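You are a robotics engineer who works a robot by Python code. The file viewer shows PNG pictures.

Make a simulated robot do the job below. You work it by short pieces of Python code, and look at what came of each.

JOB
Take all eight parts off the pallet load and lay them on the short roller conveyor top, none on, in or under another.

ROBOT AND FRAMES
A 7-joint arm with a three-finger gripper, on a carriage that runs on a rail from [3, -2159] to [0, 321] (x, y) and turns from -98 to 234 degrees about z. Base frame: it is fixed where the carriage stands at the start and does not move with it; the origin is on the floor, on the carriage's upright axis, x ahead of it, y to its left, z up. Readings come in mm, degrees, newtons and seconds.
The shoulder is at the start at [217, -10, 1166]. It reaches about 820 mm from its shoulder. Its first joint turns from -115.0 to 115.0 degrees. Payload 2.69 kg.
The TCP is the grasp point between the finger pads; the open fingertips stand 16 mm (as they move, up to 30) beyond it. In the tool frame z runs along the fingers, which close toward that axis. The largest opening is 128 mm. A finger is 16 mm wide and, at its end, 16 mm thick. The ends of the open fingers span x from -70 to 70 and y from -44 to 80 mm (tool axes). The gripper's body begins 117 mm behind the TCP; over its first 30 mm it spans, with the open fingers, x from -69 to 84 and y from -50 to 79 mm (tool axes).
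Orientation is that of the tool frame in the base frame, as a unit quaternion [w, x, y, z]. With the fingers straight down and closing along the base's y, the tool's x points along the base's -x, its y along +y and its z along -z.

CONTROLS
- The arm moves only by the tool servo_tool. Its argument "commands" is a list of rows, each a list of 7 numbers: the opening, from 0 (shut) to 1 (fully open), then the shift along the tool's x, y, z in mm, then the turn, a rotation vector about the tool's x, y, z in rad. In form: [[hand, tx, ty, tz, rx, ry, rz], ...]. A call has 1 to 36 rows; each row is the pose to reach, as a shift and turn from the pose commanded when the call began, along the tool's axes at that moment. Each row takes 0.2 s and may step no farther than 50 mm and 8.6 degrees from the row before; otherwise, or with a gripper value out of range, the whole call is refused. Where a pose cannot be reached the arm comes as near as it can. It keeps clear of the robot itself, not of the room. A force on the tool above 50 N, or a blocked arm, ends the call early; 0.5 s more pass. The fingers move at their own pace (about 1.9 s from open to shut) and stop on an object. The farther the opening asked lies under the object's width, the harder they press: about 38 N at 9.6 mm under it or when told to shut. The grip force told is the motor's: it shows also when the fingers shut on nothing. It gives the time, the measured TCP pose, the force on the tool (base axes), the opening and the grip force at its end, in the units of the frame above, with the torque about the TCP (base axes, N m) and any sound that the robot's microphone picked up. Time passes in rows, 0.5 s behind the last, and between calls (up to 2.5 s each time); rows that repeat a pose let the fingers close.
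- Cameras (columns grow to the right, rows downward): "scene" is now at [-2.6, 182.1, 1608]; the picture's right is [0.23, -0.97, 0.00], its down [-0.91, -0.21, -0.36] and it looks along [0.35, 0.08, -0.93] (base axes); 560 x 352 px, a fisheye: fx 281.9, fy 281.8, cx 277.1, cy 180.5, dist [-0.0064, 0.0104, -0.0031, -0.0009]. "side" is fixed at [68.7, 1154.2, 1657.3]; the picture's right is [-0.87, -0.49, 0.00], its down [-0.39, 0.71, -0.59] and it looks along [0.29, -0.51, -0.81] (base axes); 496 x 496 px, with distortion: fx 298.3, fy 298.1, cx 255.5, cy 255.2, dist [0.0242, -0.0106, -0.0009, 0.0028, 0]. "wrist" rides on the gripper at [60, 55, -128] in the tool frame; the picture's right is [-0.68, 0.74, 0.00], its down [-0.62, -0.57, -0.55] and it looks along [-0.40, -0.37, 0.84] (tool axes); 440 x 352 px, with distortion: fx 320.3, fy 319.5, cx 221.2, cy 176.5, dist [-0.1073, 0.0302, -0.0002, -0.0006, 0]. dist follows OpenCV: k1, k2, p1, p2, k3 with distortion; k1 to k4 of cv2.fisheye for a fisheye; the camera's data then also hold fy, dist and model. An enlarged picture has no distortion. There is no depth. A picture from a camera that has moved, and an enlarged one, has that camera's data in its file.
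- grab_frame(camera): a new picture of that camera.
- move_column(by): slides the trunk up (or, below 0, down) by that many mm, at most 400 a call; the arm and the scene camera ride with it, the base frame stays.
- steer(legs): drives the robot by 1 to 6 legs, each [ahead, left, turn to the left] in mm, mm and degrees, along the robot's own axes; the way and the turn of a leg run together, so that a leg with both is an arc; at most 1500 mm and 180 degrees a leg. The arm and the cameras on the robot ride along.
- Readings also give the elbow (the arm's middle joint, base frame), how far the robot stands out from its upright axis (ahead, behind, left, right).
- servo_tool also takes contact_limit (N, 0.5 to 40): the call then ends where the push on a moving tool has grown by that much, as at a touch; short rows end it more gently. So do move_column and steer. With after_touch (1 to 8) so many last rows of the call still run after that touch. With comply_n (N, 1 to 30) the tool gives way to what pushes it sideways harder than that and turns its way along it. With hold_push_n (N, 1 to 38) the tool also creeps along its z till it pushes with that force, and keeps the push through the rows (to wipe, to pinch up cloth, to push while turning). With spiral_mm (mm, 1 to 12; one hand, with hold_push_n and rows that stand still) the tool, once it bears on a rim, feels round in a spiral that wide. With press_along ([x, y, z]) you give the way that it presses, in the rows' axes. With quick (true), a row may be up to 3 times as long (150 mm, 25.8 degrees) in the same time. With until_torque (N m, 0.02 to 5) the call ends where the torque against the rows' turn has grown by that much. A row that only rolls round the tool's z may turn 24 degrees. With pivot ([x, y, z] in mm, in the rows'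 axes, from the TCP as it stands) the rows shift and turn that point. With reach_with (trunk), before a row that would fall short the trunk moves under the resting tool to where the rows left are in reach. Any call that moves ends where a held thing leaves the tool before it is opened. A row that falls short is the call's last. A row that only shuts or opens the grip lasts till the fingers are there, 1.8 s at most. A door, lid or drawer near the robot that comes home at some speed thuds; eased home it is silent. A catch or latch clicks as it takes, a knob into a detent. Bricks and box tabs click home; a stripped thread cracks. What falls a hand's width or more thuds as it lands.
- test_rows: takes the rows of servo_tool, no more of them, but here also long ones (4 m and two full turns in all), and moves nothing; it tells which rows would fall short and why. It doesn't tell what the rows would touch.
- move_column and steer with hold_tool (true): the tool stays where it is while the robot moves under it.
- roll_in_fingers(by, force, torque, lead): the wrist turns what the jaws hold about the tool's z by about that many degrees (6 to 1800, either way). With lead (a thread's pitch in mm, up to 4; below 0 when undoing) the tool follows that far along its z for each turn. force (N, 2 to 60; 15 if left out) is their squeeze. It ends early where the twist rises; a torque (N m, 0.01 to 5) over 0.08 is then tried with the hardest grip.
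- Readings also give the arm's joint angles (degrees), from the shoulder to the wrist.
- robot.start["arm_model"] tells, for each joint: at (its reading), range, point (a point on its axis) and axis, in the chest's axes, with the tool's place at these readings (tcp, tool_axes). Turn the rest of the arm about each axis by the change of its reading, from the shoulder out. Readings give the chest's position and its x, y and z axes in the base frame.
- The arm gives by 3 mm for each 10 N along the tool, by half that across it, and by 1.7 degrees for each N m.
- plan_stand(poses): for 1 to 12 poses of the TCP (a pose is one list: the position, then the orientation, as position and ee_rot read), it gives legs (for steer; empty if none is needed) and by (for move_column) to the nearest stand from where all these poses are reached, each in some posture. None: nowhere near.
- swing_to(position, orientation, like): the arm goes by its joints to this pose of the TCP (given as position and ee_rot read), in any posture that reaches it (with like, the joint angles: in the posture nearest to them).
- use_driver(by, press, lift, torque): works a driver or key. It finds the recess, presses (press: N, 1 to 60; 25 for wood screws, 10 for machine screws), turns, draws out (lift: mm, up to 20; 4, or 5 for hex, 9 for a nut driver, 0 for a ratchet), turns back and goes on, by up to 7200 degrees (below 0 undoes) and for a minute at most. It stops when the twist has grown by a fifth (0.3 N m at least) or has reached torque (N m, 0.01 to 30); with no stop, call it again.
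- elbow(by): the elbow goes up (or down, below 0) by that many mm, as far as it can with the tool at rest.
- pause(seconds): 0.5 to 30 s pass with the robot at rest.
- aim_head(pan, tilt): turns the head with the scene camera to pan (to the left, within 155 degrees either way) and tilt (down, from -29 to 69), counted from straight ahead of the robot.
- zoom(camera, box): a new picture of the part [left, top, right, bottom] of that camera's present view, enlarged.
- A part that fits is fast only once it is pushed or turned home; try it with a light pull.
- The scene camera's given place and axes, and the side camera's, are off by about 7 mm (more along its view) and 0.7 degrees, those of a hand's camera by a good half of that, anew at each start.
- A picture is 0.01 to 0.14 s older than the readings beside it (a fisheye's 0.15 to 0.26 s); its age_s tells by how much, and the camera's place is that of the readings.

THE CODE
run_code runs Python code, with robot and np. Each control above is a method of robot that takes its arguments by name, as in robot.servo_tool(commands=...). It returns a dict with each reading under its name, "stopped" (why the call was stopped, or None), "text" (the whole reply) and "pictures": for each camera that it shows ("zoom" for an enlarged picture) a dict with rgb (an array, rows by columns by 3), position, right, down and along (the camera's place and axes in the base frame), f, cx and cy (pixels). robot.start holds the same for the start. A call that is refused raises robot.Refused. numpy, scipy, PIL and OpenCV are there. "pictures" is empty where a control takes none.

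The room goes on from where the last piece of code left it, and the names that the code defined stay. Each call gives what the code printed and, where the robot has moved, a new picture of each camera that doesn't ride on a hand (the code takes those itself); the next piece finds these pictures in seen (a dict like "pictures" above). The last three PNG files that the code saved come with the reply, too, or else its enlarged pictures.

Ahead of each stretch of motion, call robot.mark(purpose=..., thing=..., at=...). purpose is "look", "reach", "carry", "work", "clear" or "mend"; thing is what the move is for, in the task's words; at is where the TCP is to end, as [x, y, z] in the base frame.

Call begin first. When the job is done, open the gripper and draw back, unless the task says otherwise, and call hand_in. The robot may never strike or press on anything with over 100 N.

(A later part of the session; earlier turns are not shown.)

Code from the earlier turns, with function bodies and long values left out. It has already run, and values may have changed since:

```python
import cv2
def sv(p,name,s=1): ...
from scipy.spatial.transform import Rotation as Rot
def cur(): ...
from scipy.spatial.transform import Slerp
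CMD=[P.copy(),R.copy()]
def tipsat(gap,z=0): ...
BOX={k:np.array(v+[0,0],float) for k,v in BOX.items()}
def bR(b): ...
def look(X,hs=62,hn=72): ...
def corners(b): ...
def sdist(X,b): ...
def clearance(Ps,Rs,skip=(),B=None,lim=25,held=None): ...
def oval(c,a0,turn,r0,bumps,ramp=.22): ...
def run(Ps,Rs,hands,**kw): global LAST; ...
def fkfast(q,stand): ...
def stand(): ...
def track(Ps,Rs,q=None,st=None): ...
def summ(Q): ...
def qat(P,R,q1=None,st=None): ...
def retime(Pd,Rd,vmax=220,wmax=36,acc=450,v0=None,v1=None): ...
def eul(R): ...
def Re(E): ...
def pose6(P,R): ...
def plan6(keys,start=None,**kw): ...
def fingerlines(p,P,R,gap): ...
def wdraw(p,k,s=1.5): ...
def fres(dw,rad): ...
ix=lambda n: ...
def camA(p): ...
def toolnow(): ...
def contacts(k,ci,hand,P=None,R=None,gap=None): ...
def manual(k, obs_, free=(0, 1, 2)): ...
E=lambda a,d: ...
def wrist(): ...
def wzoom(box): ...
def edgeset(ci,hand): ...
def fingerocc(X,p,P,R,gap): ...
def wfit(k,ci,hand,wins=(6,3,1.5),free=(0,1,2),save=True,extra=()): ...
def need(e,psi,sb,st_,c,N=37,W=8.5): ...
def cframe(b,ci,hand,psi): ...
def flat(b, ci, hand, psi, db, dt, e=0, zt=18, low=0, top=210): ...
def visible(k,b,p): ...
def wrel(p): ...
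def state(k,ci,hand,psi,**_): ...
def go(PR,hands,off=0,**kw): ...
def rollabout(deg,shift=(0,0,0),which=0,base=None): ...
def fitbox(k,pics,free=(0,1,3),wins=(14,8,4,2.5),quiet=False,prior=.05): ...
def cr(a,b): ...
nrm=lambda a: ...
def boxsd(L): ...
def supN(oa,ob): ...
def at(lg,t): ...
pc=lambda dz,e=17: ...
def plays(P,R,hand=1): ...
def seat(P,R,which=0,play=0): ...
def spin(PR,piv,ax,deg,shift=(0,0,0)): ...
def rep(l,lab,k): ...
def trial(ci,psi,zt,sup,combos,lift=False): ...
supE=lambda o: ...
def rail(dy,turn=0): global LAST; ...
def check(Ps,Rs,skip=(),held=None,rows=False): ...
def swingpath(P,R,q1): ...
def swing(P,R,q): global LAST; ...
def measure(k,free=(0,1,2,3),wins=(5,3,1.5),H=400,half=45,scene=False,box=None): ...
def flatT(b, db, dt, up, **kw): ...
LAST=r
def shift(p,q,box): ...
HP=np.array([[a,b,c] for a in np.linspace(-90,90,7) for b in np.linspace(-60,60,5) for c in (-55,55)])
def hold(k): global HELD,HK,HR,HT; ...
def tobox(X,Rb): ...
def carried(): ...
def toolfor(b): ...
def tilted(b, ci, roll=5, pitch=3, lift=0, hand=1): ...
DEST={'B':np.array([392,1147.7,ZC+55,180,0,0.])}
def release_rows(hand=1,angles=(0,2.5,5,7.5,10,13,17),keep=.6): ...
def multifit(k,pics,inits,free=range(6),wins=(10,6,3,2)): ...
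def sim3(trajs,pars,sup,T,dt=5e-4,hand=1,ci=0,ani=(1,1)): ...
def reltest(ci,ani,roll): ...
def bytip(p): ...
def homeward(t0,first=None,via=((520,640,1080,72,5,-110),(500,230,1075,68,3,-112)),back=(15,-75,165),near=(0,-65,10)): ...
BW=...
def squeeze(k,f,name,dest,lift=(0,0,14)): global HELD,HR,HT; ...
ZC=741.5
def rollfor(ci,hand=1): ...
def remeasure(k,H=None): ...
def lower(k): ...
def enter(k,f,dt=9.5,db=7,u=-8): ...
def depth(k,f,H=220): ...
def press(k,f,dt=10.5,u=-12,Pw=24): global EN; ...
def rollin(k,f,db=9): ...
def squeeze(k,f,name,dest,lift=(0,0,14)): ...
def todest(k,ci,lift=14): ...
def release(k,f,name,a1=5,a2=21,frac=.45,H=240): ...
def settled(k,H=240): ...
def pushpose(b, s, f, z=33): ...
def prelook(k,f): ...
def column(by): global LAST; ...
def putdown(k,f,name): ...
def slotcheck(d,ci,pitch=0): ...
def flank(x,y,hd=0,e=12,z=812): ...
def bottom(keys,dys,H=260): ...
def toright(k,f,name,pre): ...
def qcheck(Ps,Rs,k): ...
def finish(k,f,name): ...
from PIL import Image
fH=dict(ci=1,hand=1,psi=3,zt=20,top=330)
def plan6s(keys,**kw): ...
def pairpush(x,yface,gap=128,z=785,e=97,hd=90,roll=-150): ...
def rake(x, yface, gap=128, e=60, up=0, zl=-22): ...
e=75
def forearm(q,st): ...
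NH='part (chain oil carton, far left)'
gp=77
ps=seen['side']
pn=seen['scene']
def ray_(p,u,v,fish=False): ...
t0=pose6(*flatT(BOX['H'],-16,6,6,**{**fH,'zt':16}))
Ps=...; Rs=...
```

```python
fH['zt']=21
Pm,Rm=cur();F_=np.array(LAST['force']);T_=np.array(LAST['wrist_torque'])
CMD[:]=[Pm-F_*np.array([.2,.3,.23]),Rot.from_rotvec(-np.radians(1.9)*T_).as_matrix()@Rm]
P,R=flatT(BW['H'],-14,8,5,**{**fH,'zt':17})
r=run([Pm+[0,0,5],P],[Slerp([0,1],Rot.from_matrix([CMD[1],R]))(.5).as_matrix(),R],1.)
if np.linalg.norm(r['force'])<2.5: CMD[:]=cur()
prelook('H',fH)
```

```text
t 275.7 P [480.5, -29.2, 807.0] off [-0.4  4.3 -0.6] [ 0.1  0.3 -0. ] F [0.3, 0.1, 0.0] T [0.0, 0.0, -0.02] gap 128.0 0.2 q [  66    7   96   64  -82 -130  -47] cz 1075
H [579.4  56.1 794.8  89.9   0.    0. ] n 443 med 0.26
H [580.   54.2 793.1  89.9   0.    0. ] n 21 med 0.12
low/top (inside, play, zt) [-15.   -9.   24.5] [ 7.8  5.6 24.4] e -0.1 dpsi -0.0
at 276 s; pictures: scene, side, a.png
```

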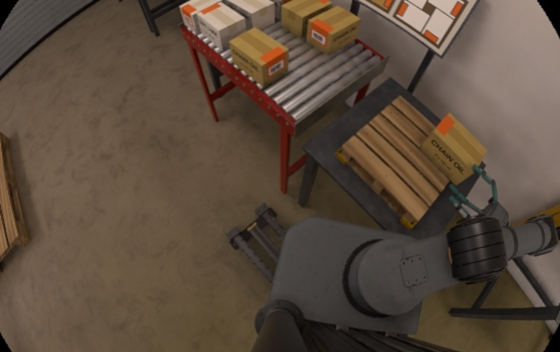

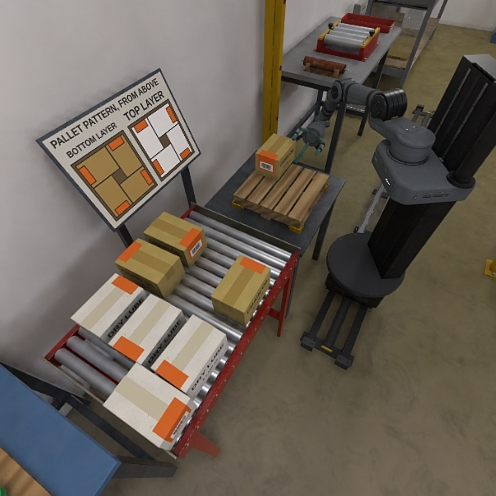

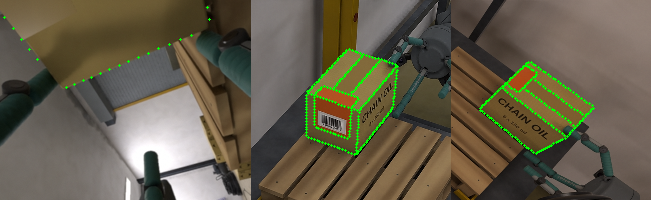

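```python
fH['zt']=23
ok=press('H',fH,dt=9.8,u=-10.5) and rollin('H',fH,db=10) and squeeze('H',fH,NH,[487,721,ZC+55,90,0,0],lift=(-6,-4,20));print(ok)
```

```text
t 277.1 P [484.6, -32.9, 798.5] off [-0.4 -2.4  6.7] [ 0.3 -2.9  0.2] F [-2.0, 1.5, 25.9] T [0.24, -1.22, 0.14] gap 128.0 0.2 q [  67    6   99   57  -79 -134  -44] cz 1075
t 278.2 P [495.0, -32.4, 793.0] off [-0.9 -2.4  7. ] [ 0.8 -2.9  0.8] F [-5.2, 1.6, 24.4] T [0.11, -1.2, 0.14] gap 128.0 0.2 q [  67    4  103   49  -74 -139  -46] cz 1075
H [578.8  57.  794.3  90.    0.1  -0.2] n 427 med 0.3
H [580.5  58.2 795.7  90.    0.1  -0.2] n 24 med 0.1
low/top (inside, play, zt) [11.3  1.2 17.7] [ 9.9 -2.5 16.4] e -0.6 dpsi 0.8
t 279.7 P [491.3, -39.3, 815.7] off [ 2.3 -2.9  1.2] [-2.   1.4  0. ] F [-0.4, -0.2, -10.6] T [-1.04, 0.91, 0.01] gap 126.5 38.4 q [  66    7   94   61  -82 -132  -52] cz 1075
True
at 280 s; pictures: scene, side, b.png
```

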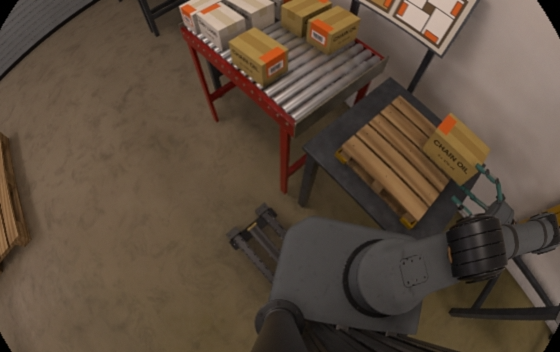

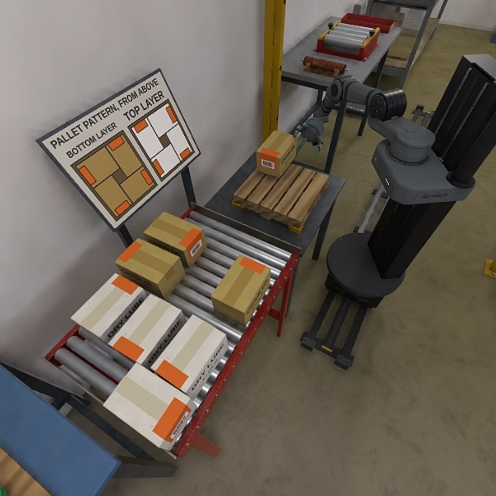

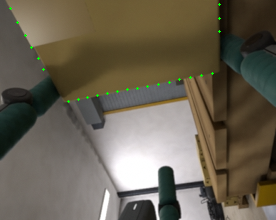

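```python
k='H';ci=1
remeasure(k,260)
tg=pose6(*toolfor(tilted(DEST[k],ci,rollfor(ci),0,lift=16)));p0=pose6(*CMD);print(tg.round(1),p0.round(1),pose6(*cur()).round(1))
Ps,Rs=plan6([p0+[-2,25,45,0,0,0],(465,170,885,90,0,-117),(tg[0]+12,390,885,tg[3],tg[4],tg[5]-2),tg+[0,-120,42,0,0,0],tg+[0,-25,24,0,0,0],tg+[0,-3,0,0,0,0]],vmax=220,acc=400,wmax=33,v1=(25,70))
ok=qcheck(Ps,Rs,k);print(len(Ps),ok,clearance(Ps,Rs,k,held=HELD,lim=40));print(track(Ps,Rs)[::2].round().astype(int))
```

```text
H [575.5  51.1 808.4  90.5  -2.1   1.2] n 449 med 0.45
  vs carried [-1.2 -0.1 -2.   0.5  0.5  0.1]
[ 413.8  631.1  838.5   93.2   -0.6 -111. ] [ 489.   -36.4  814.5   93.7   -0.  -120.9] [ 491.3  -39.3  815.7   93.8    1.9 -119.4]
every row is in reach [15, 28, 38, 50, 56, 59, 62, 63, 60, 54, 51, 50, 27, 27, 24, 23, 23, 23, 18, 13] q6 -133.0 self 144.0 box-chest 317.0 [  -8.    3.   85.   90.  -20. -106.  -73.]
20 True {'pallet': 14.6, 'conv': 13.1, 'plateR': 22.6, 'E': 19.3, 'F': 20.8, 'G': 17.1}
[[  66    7   94   63  -80 -133  -54  144    0]
 [  60   10   83   84  -86 -121  -68  144    0]
 [  53   11   77  104  -85 -109  -84  144    0]
 [  44   10   75  116  -77 -104  -94  144    0]
 [  34    9   75  122  -66 -106  -99  144    0]
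 [  22    9   75  124  -53 -111  -97  144    0]
 [  10    9   75  121  -39 -116  -90  144    0]
 [   0    7   76  113  -27 -116  -81  144    0]
 [  -6    5   80  100  -21 -110  -75  144    0]
 [  -8    4   84   92  -20 -107  -73  144    0]]
at 280 s; pictures: scene, side, a.png
```

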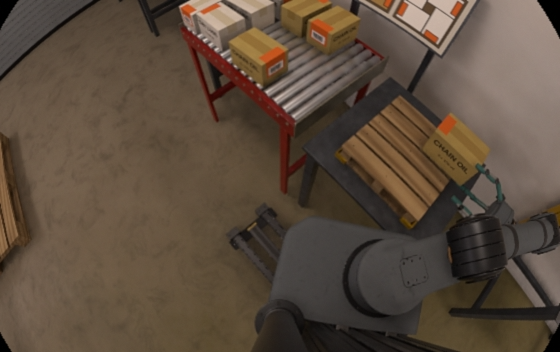

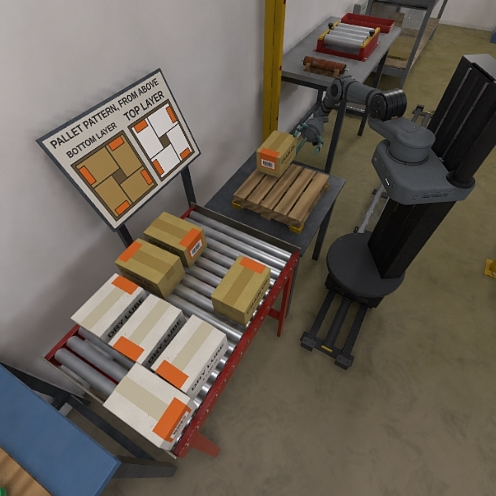

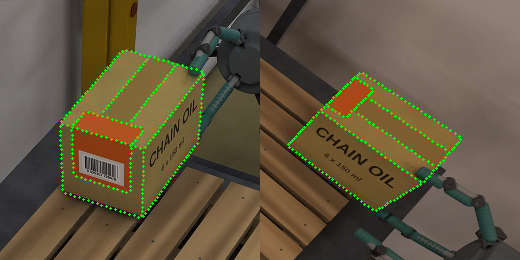

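```python
tg2=tg+[-1,0,0,0,-1.8,-1.5]
Ps,Rs=plan6([p0+[-2,25,45,0,-.5,0],(465,170,885,90,-1.5,-118),(tg2[0]+12,390,885,tg2[3],tg2[4],tg2[5]-2),tg2+[0,-120,42,0,0,0],tg2+[0,-25,24,0,0,0],tg2+[0,-2,0,0,0,0]],vmax=220,acc=400,wmax=33,v1=(25,70))
if qcheck(Ps,Rs,k):
    r=run(Ps,Rs,.8)
    if not r['stopped']:
        remeasure(k,330);print(tilted(DEST[k],ci,rollfor(ci),0,lift=16).round(1))
        b=BOX[k];gap_=(b[:3]+HP@bR(b).T)[:,2].min()-ZC;print(gap_)
        P,R=cur();s1=(P-[0,0,gap_+1],R);T=s1[0]+tipsat(127.6)@s1[1].T;T=T[np.argsort(T[:,2])];piv=T[0]+.7*(T[2]-T[0]);print(T.round(1))
        for a in np.linspace(0,34,5):
            p_,R_=spin(s1,piv,s1[1][:,2],a);print(round(a),clearance([p_],[R_],k,lim=30))
```

```text
every row is in reach [15, 28, 38, 49, 55, 58, 61, 62, 62, 61, 58, 53, 25, 27, 24, 24, 24, 23, 17, 12] q6 -133.0 self 144.0 box-chest 317.0 [  -9.    3.   87.   88.  -19. -108.  -73.]
t 284.9 P [413.5, 626.7, 839.4] off [ 0.7 -2.4  0.9] [-0.5 -0.   0.1] F [-0.2, 0.0, -10.9] T [-0.96, 0.87, 0.04] gap 126.5 38.0 q [  -8    4   86   89  -19 -108  -74] cz 1075
H [498.6 715.2 828.1  90.    1.3   8.6] n 438 med 0.3
  vs carried [ 1.4 -1.8  1.  -0.2 -0.1  0.2]
[497.2 721.  821.9  90.    0.    9.8]
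21.30178609655229
[[439.9 646.5 751.3]
 [341.5 638.4 827. ]
 [456.3 643.3 874.6]]
0 {'pallet': 16.3, 'conv': -9.0, 'plateR': -2.0, 'F': 22.5}
8 {'pallet': 21.9, 'conv': -6.7, 'plateR': 3.9, 'F': 23.0}
17 {'pallet': 27.9, 'conv': -2.4, 'plateR': 5.7, 'F': 19.0}
26 {'conv': 3.8, 'plateR': 3.7, 'F': 18.2}
34 {'conv': 8.4, 'plateR': 2.5, 'F': 18.8}
at 285 s; pictures: scene, side, a.png
```

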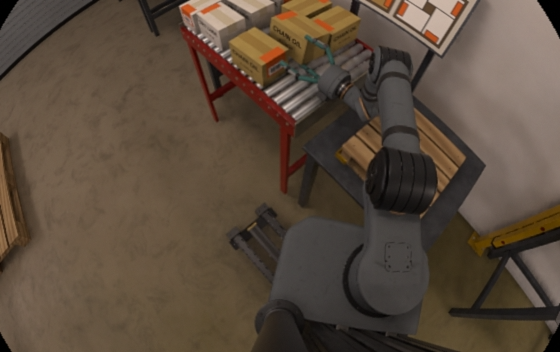

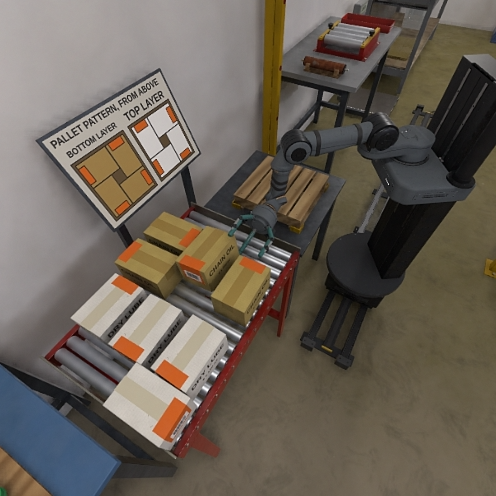

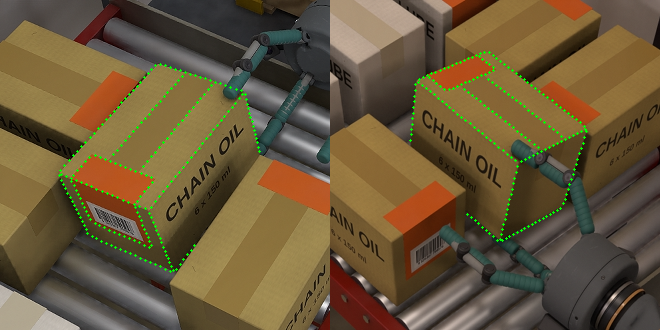

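```python
DEST[k][1]=724
Pd,Rd=toolfor(tilted(DEST[k],ci,rollfor(ci),0,lift=5));Pm,Rm=cur()
print(clearance([Pd-[0,0,6]],[Rd],k,lim=30),(Pd+tipsat(127.6)@Rd.T).round(1))
Pc=CMD[0]+Pd-Pm;Rc=Rd@Rm.T@CMD[1]
r=run([Pc+[0,-1,7]]+[Pc-[0,0,3*i] for i in range(5)],[Rc]*6,.8,contact_limit=3);carried();b=BOX[k]
print('lowest %.1f finger %.1f'%((b[:3]+HP@bR(b).T)[:,2].min(),(cur()[0]+tipsat(127)@cur()[1].T)[:,2].min()-8))
if r['stopped'] and r['force'][2]>-8.5 and (b[:3]+HP@bR(b).T)[:,2].min()<746:
    r=release(k,fH,NH,a1=0,a2=28,frac=.7,H=330)
```

```text
{'pallet': 27.5, 'conv': -5.4, 'plateR': 5.7, 'F': 13.5} [[437.5 654.  759.2]
 [456.6 653.6 882.1]
 [340.8 647.3 837.1]]
STOP stopped in row 5: the force on the tool changed by as much as was asked; the commanded pose now lies on the row's line, as far along as the tool got
t 286.7 P [413.8, 636.4, 821.2] off [0. 0. 0.] [0. 0. 0.] F [-0.1, 0.4, -7.3] T [-1.58, 1.02, -0.02] gap 126.5 38.1 q [  -9    3   88   86  -21 -103  -74] cz 1075 stopped in row 5: the force on the tool changed by as much as was asked; the commanded pose now lies on the row's line, as far along as the tool got
lowest 737.1 finger 746.3
t 289.4 P [407.5, 634.8, 841.9] off [-2.  -1.6  0. ] [ 1.8 -0.8 -0. ] F [0.3, 0.4, -1.0] T [0.0, -0.01, -0.01] gap 127.9 0.0 q [  -8    2   85   90  -18 -106  -46] cz 1075
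H [482.  726.4 796.5  87.9   0.    0. ] n 397 med 0.2
at 289 s; pictures: scene, side, a.png
```

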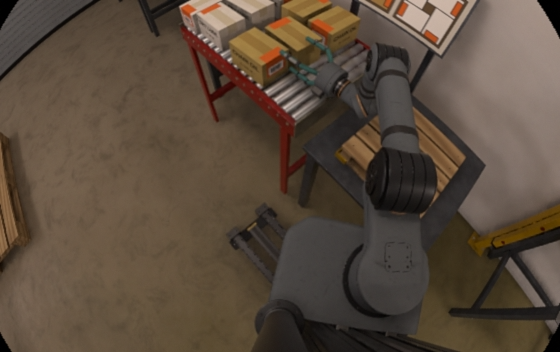

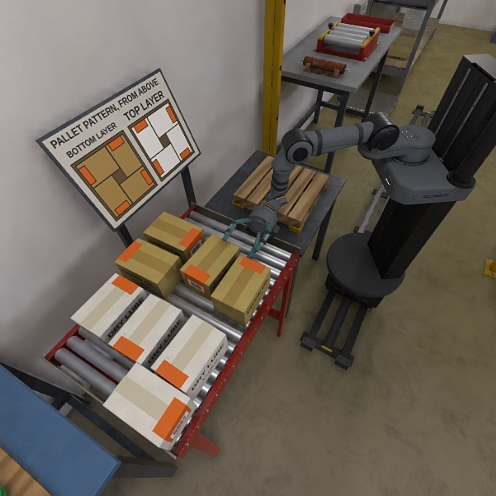

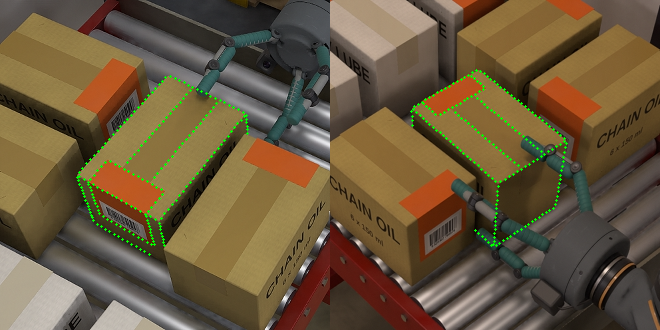

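```python
CMD[:]=cur();p0=pose6(*CMD)
Ps,Rs=plan6([p0+[-1,-16,18,0,0,0],p0+[0,-60,55,0,0,0],p0+[15,-150,150,0,0,0]],vmax=220,acc=500,wmax=40)
if check(Ps,Rs):
    robot.mark(purpose='clear',thing=NH,at=Ps[-1].tolist());r=run(Ps,Rs,1.)
old={k_:v.copy() for k_,v in BOX.items()}
for k_ in 'ABCDEFGH':
    b=BOX[k_].copy();dist=np.linalg.norm(b[:3]-[69,1154,1657]);pics=look(b[:3],int(62000/dist),52)
    fitbox(k_,pics if k_ in 'EFGH' else pics[:1],free=(0,1,3,4,5),wins=(6,3,2))
for k_ in 'ABCDEFGH':
    b=BOX[k_];X=b[:3]+HP@bR(b).T
    print(k_,'x',X[:,0].min().round(),X[:,0].max().round(),'y',X[:,1].min().round(),X[:,1].max().round(),{j:round(sdist(X,BOX[j]).min()) for j in BOX if j!=k_ and sdist(X,BOX[j]).min()<45})
z1=robot.zoom(camera='side',box=[30,190,310,470])['pictures']['zoom']['rgb'];sv(cv2.resize(z1,(992,992),interpolation=cv2.INTER_CUBIC),'a.png')
z2=robot.zoom(camera='side',box=[195,120,355,280])['pictures']['zoom']['rgb'];sv(z2,'b.png')
```

```text
8 min [  -8    2   53   92  -34 -114  -50  134    0] max [   5    7   84  130  -18 -107  -46  144    0] step [3 1 6 9 4 3 1] end [   5    7   53  130  -34 -112  -49] every row is in reach
  clear [12, 16, 36, 61, 89, 121, 138, 144] {'conv': 16.9, 'plateR': 12.4, 'F': 15.5, 'H': 12.1}
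t 291.4 P [424.3, 486.1, 991.2] off [ 1.8  1.3 -0.7] [-0.   0.5 -0.2] F [1.1, 0.6, 0.0] T [0.02, -0.02, 0.0] gap 127.9 0.1 q [   5    7   53  129  -33 -112  -49] cz 1075
A [508.8 955.  796.5  90.6  -1.2  -0.5] n 76 med 0.17
B [ 372.1 1165.2  796.5  180.    -0.    -0.2] n 221 med 0.23
C [ 658.5 1015.2  796.5  -90.1    0.2   -0. ] n 194 med 0.25
D [354.6 949.9 796.5  88.1   0.   -0.1] n 92 med 0.15
E [669.8 689.3 796.5 181.1   0.2  -0. ] n 388 med 0.25
F [344.4 753.8 796.5 -88.7   0.1  -0.2] n 467 med 0.17
G [664.9 834.8 796.5   1.6   0.3  -0.3] n 299 med 0.23
H [482.1 726.6 796.5  88.1   0.3  -0.1] n 408 med 0.2
A x 447.0 570.0 y 863.0 1047.0 {'C': 29, 'D': 31, 'G': 4}
B x 282.0 462.0 y 1105.0 1225.0 {}
C x 598.0 719.0 y 925.0 1105.0 {'A': 29, 'G': 29}
D x 292.0 418.0 y 858.0 1042.0 {'A': 30, 'F': 14, 'H': 41}
E x 579.0 761.0 y 627.0 751.0 {'G': 25, 'H': 36}
F x 282.0 407.0 y 662.0 845.0 {'D': 13, 'H': 13}
G x 573.0 757.0 y 772.0 898.0 {'A': 4, 'C': 29, 'E': 25, 'H': 31}
H x 419.0 545.0 y 634.0 819.0 {'D': 41, 'E': 36, 'F': 14, 'G': 30}
at 291 s; pictures: scene, side, a.png, b.png
```

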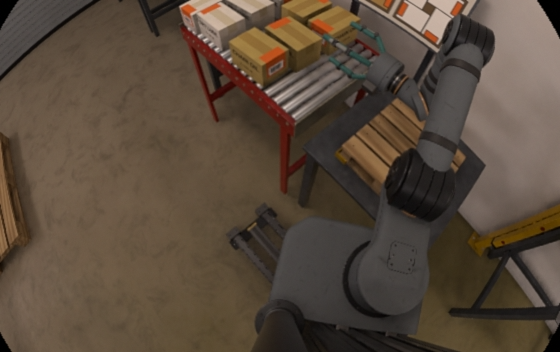

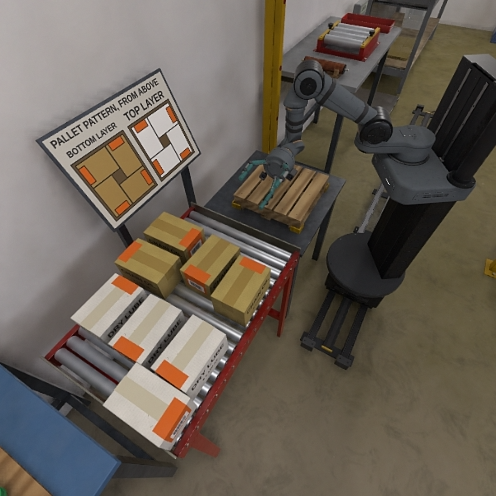

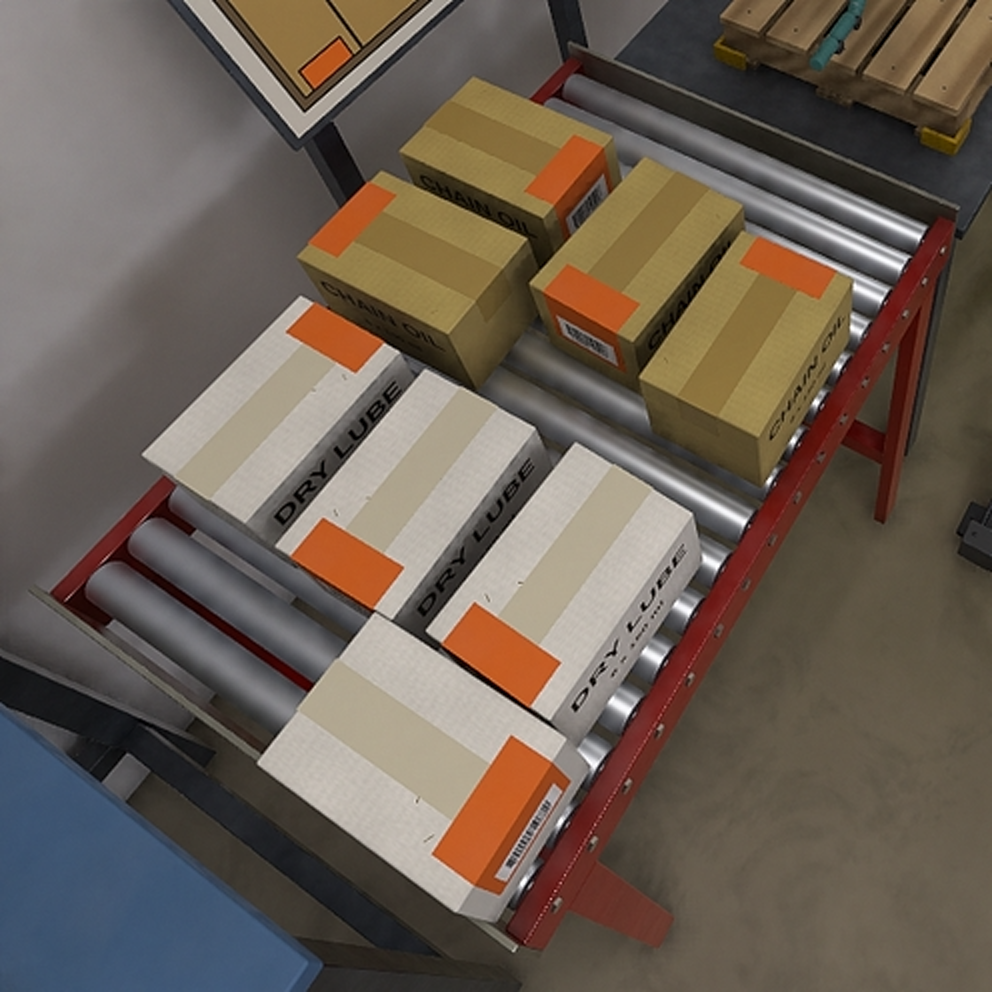

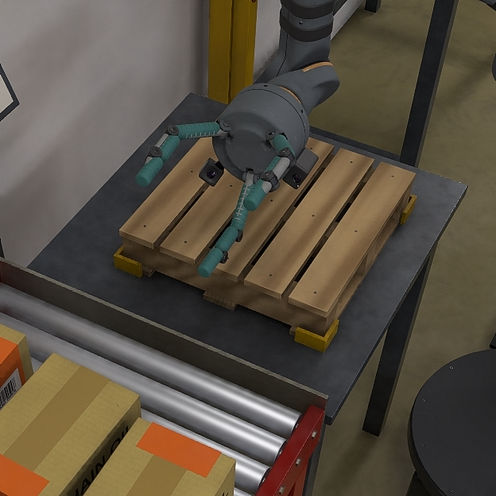

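```python
a0=np.array(Image.open('side.png').convert('RGB'));a1=np.array(Image.fromarray(robot.grab_frame(camera='side')['pictures']['side']['rgb']).resize((992,992)))
for nm,(x,y) in dict(B=(345,840),D=(340,745),A=(260,698),C=(250,570),F=(450,610),pallet=(490,405)).items():
    t=a0[y-28:y+28,x-28:x+28];s=a1[y-38:y+38,x-38:x+38];m=cv2.matchTemplate(s,t,cv2.TM_CCOEFF_NORMED);print(nm,np.array(cv2.minMaxLoc(m)[3])-10,round(m.max(),2))
sv(np.hstack([a0[350:950,60:700],a1[350:950,60:700]]),'a.png')
```

```text
B [0 0] 1.0
D [0 0] 1.0
A [0 0] 1.0
C [0 0] 0.89
F [2 1] 0.95
pallet [0 0] 0.93
at 291 s; pictures: a.png
```

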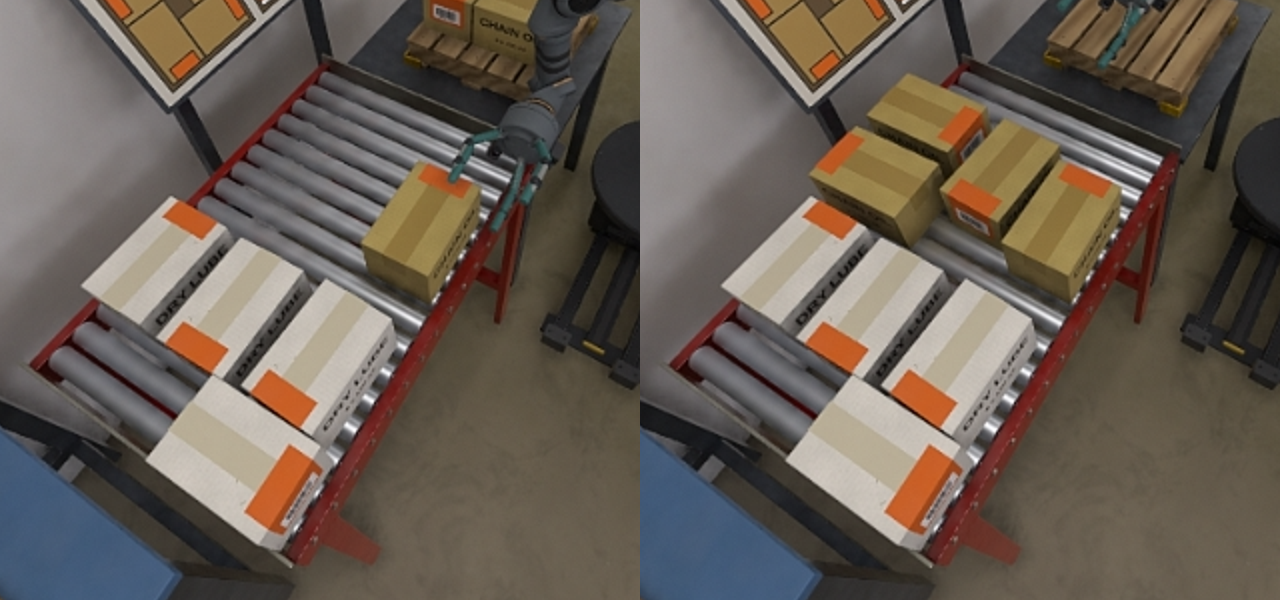

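Request:
hand_in()

```text
Handed in.
```

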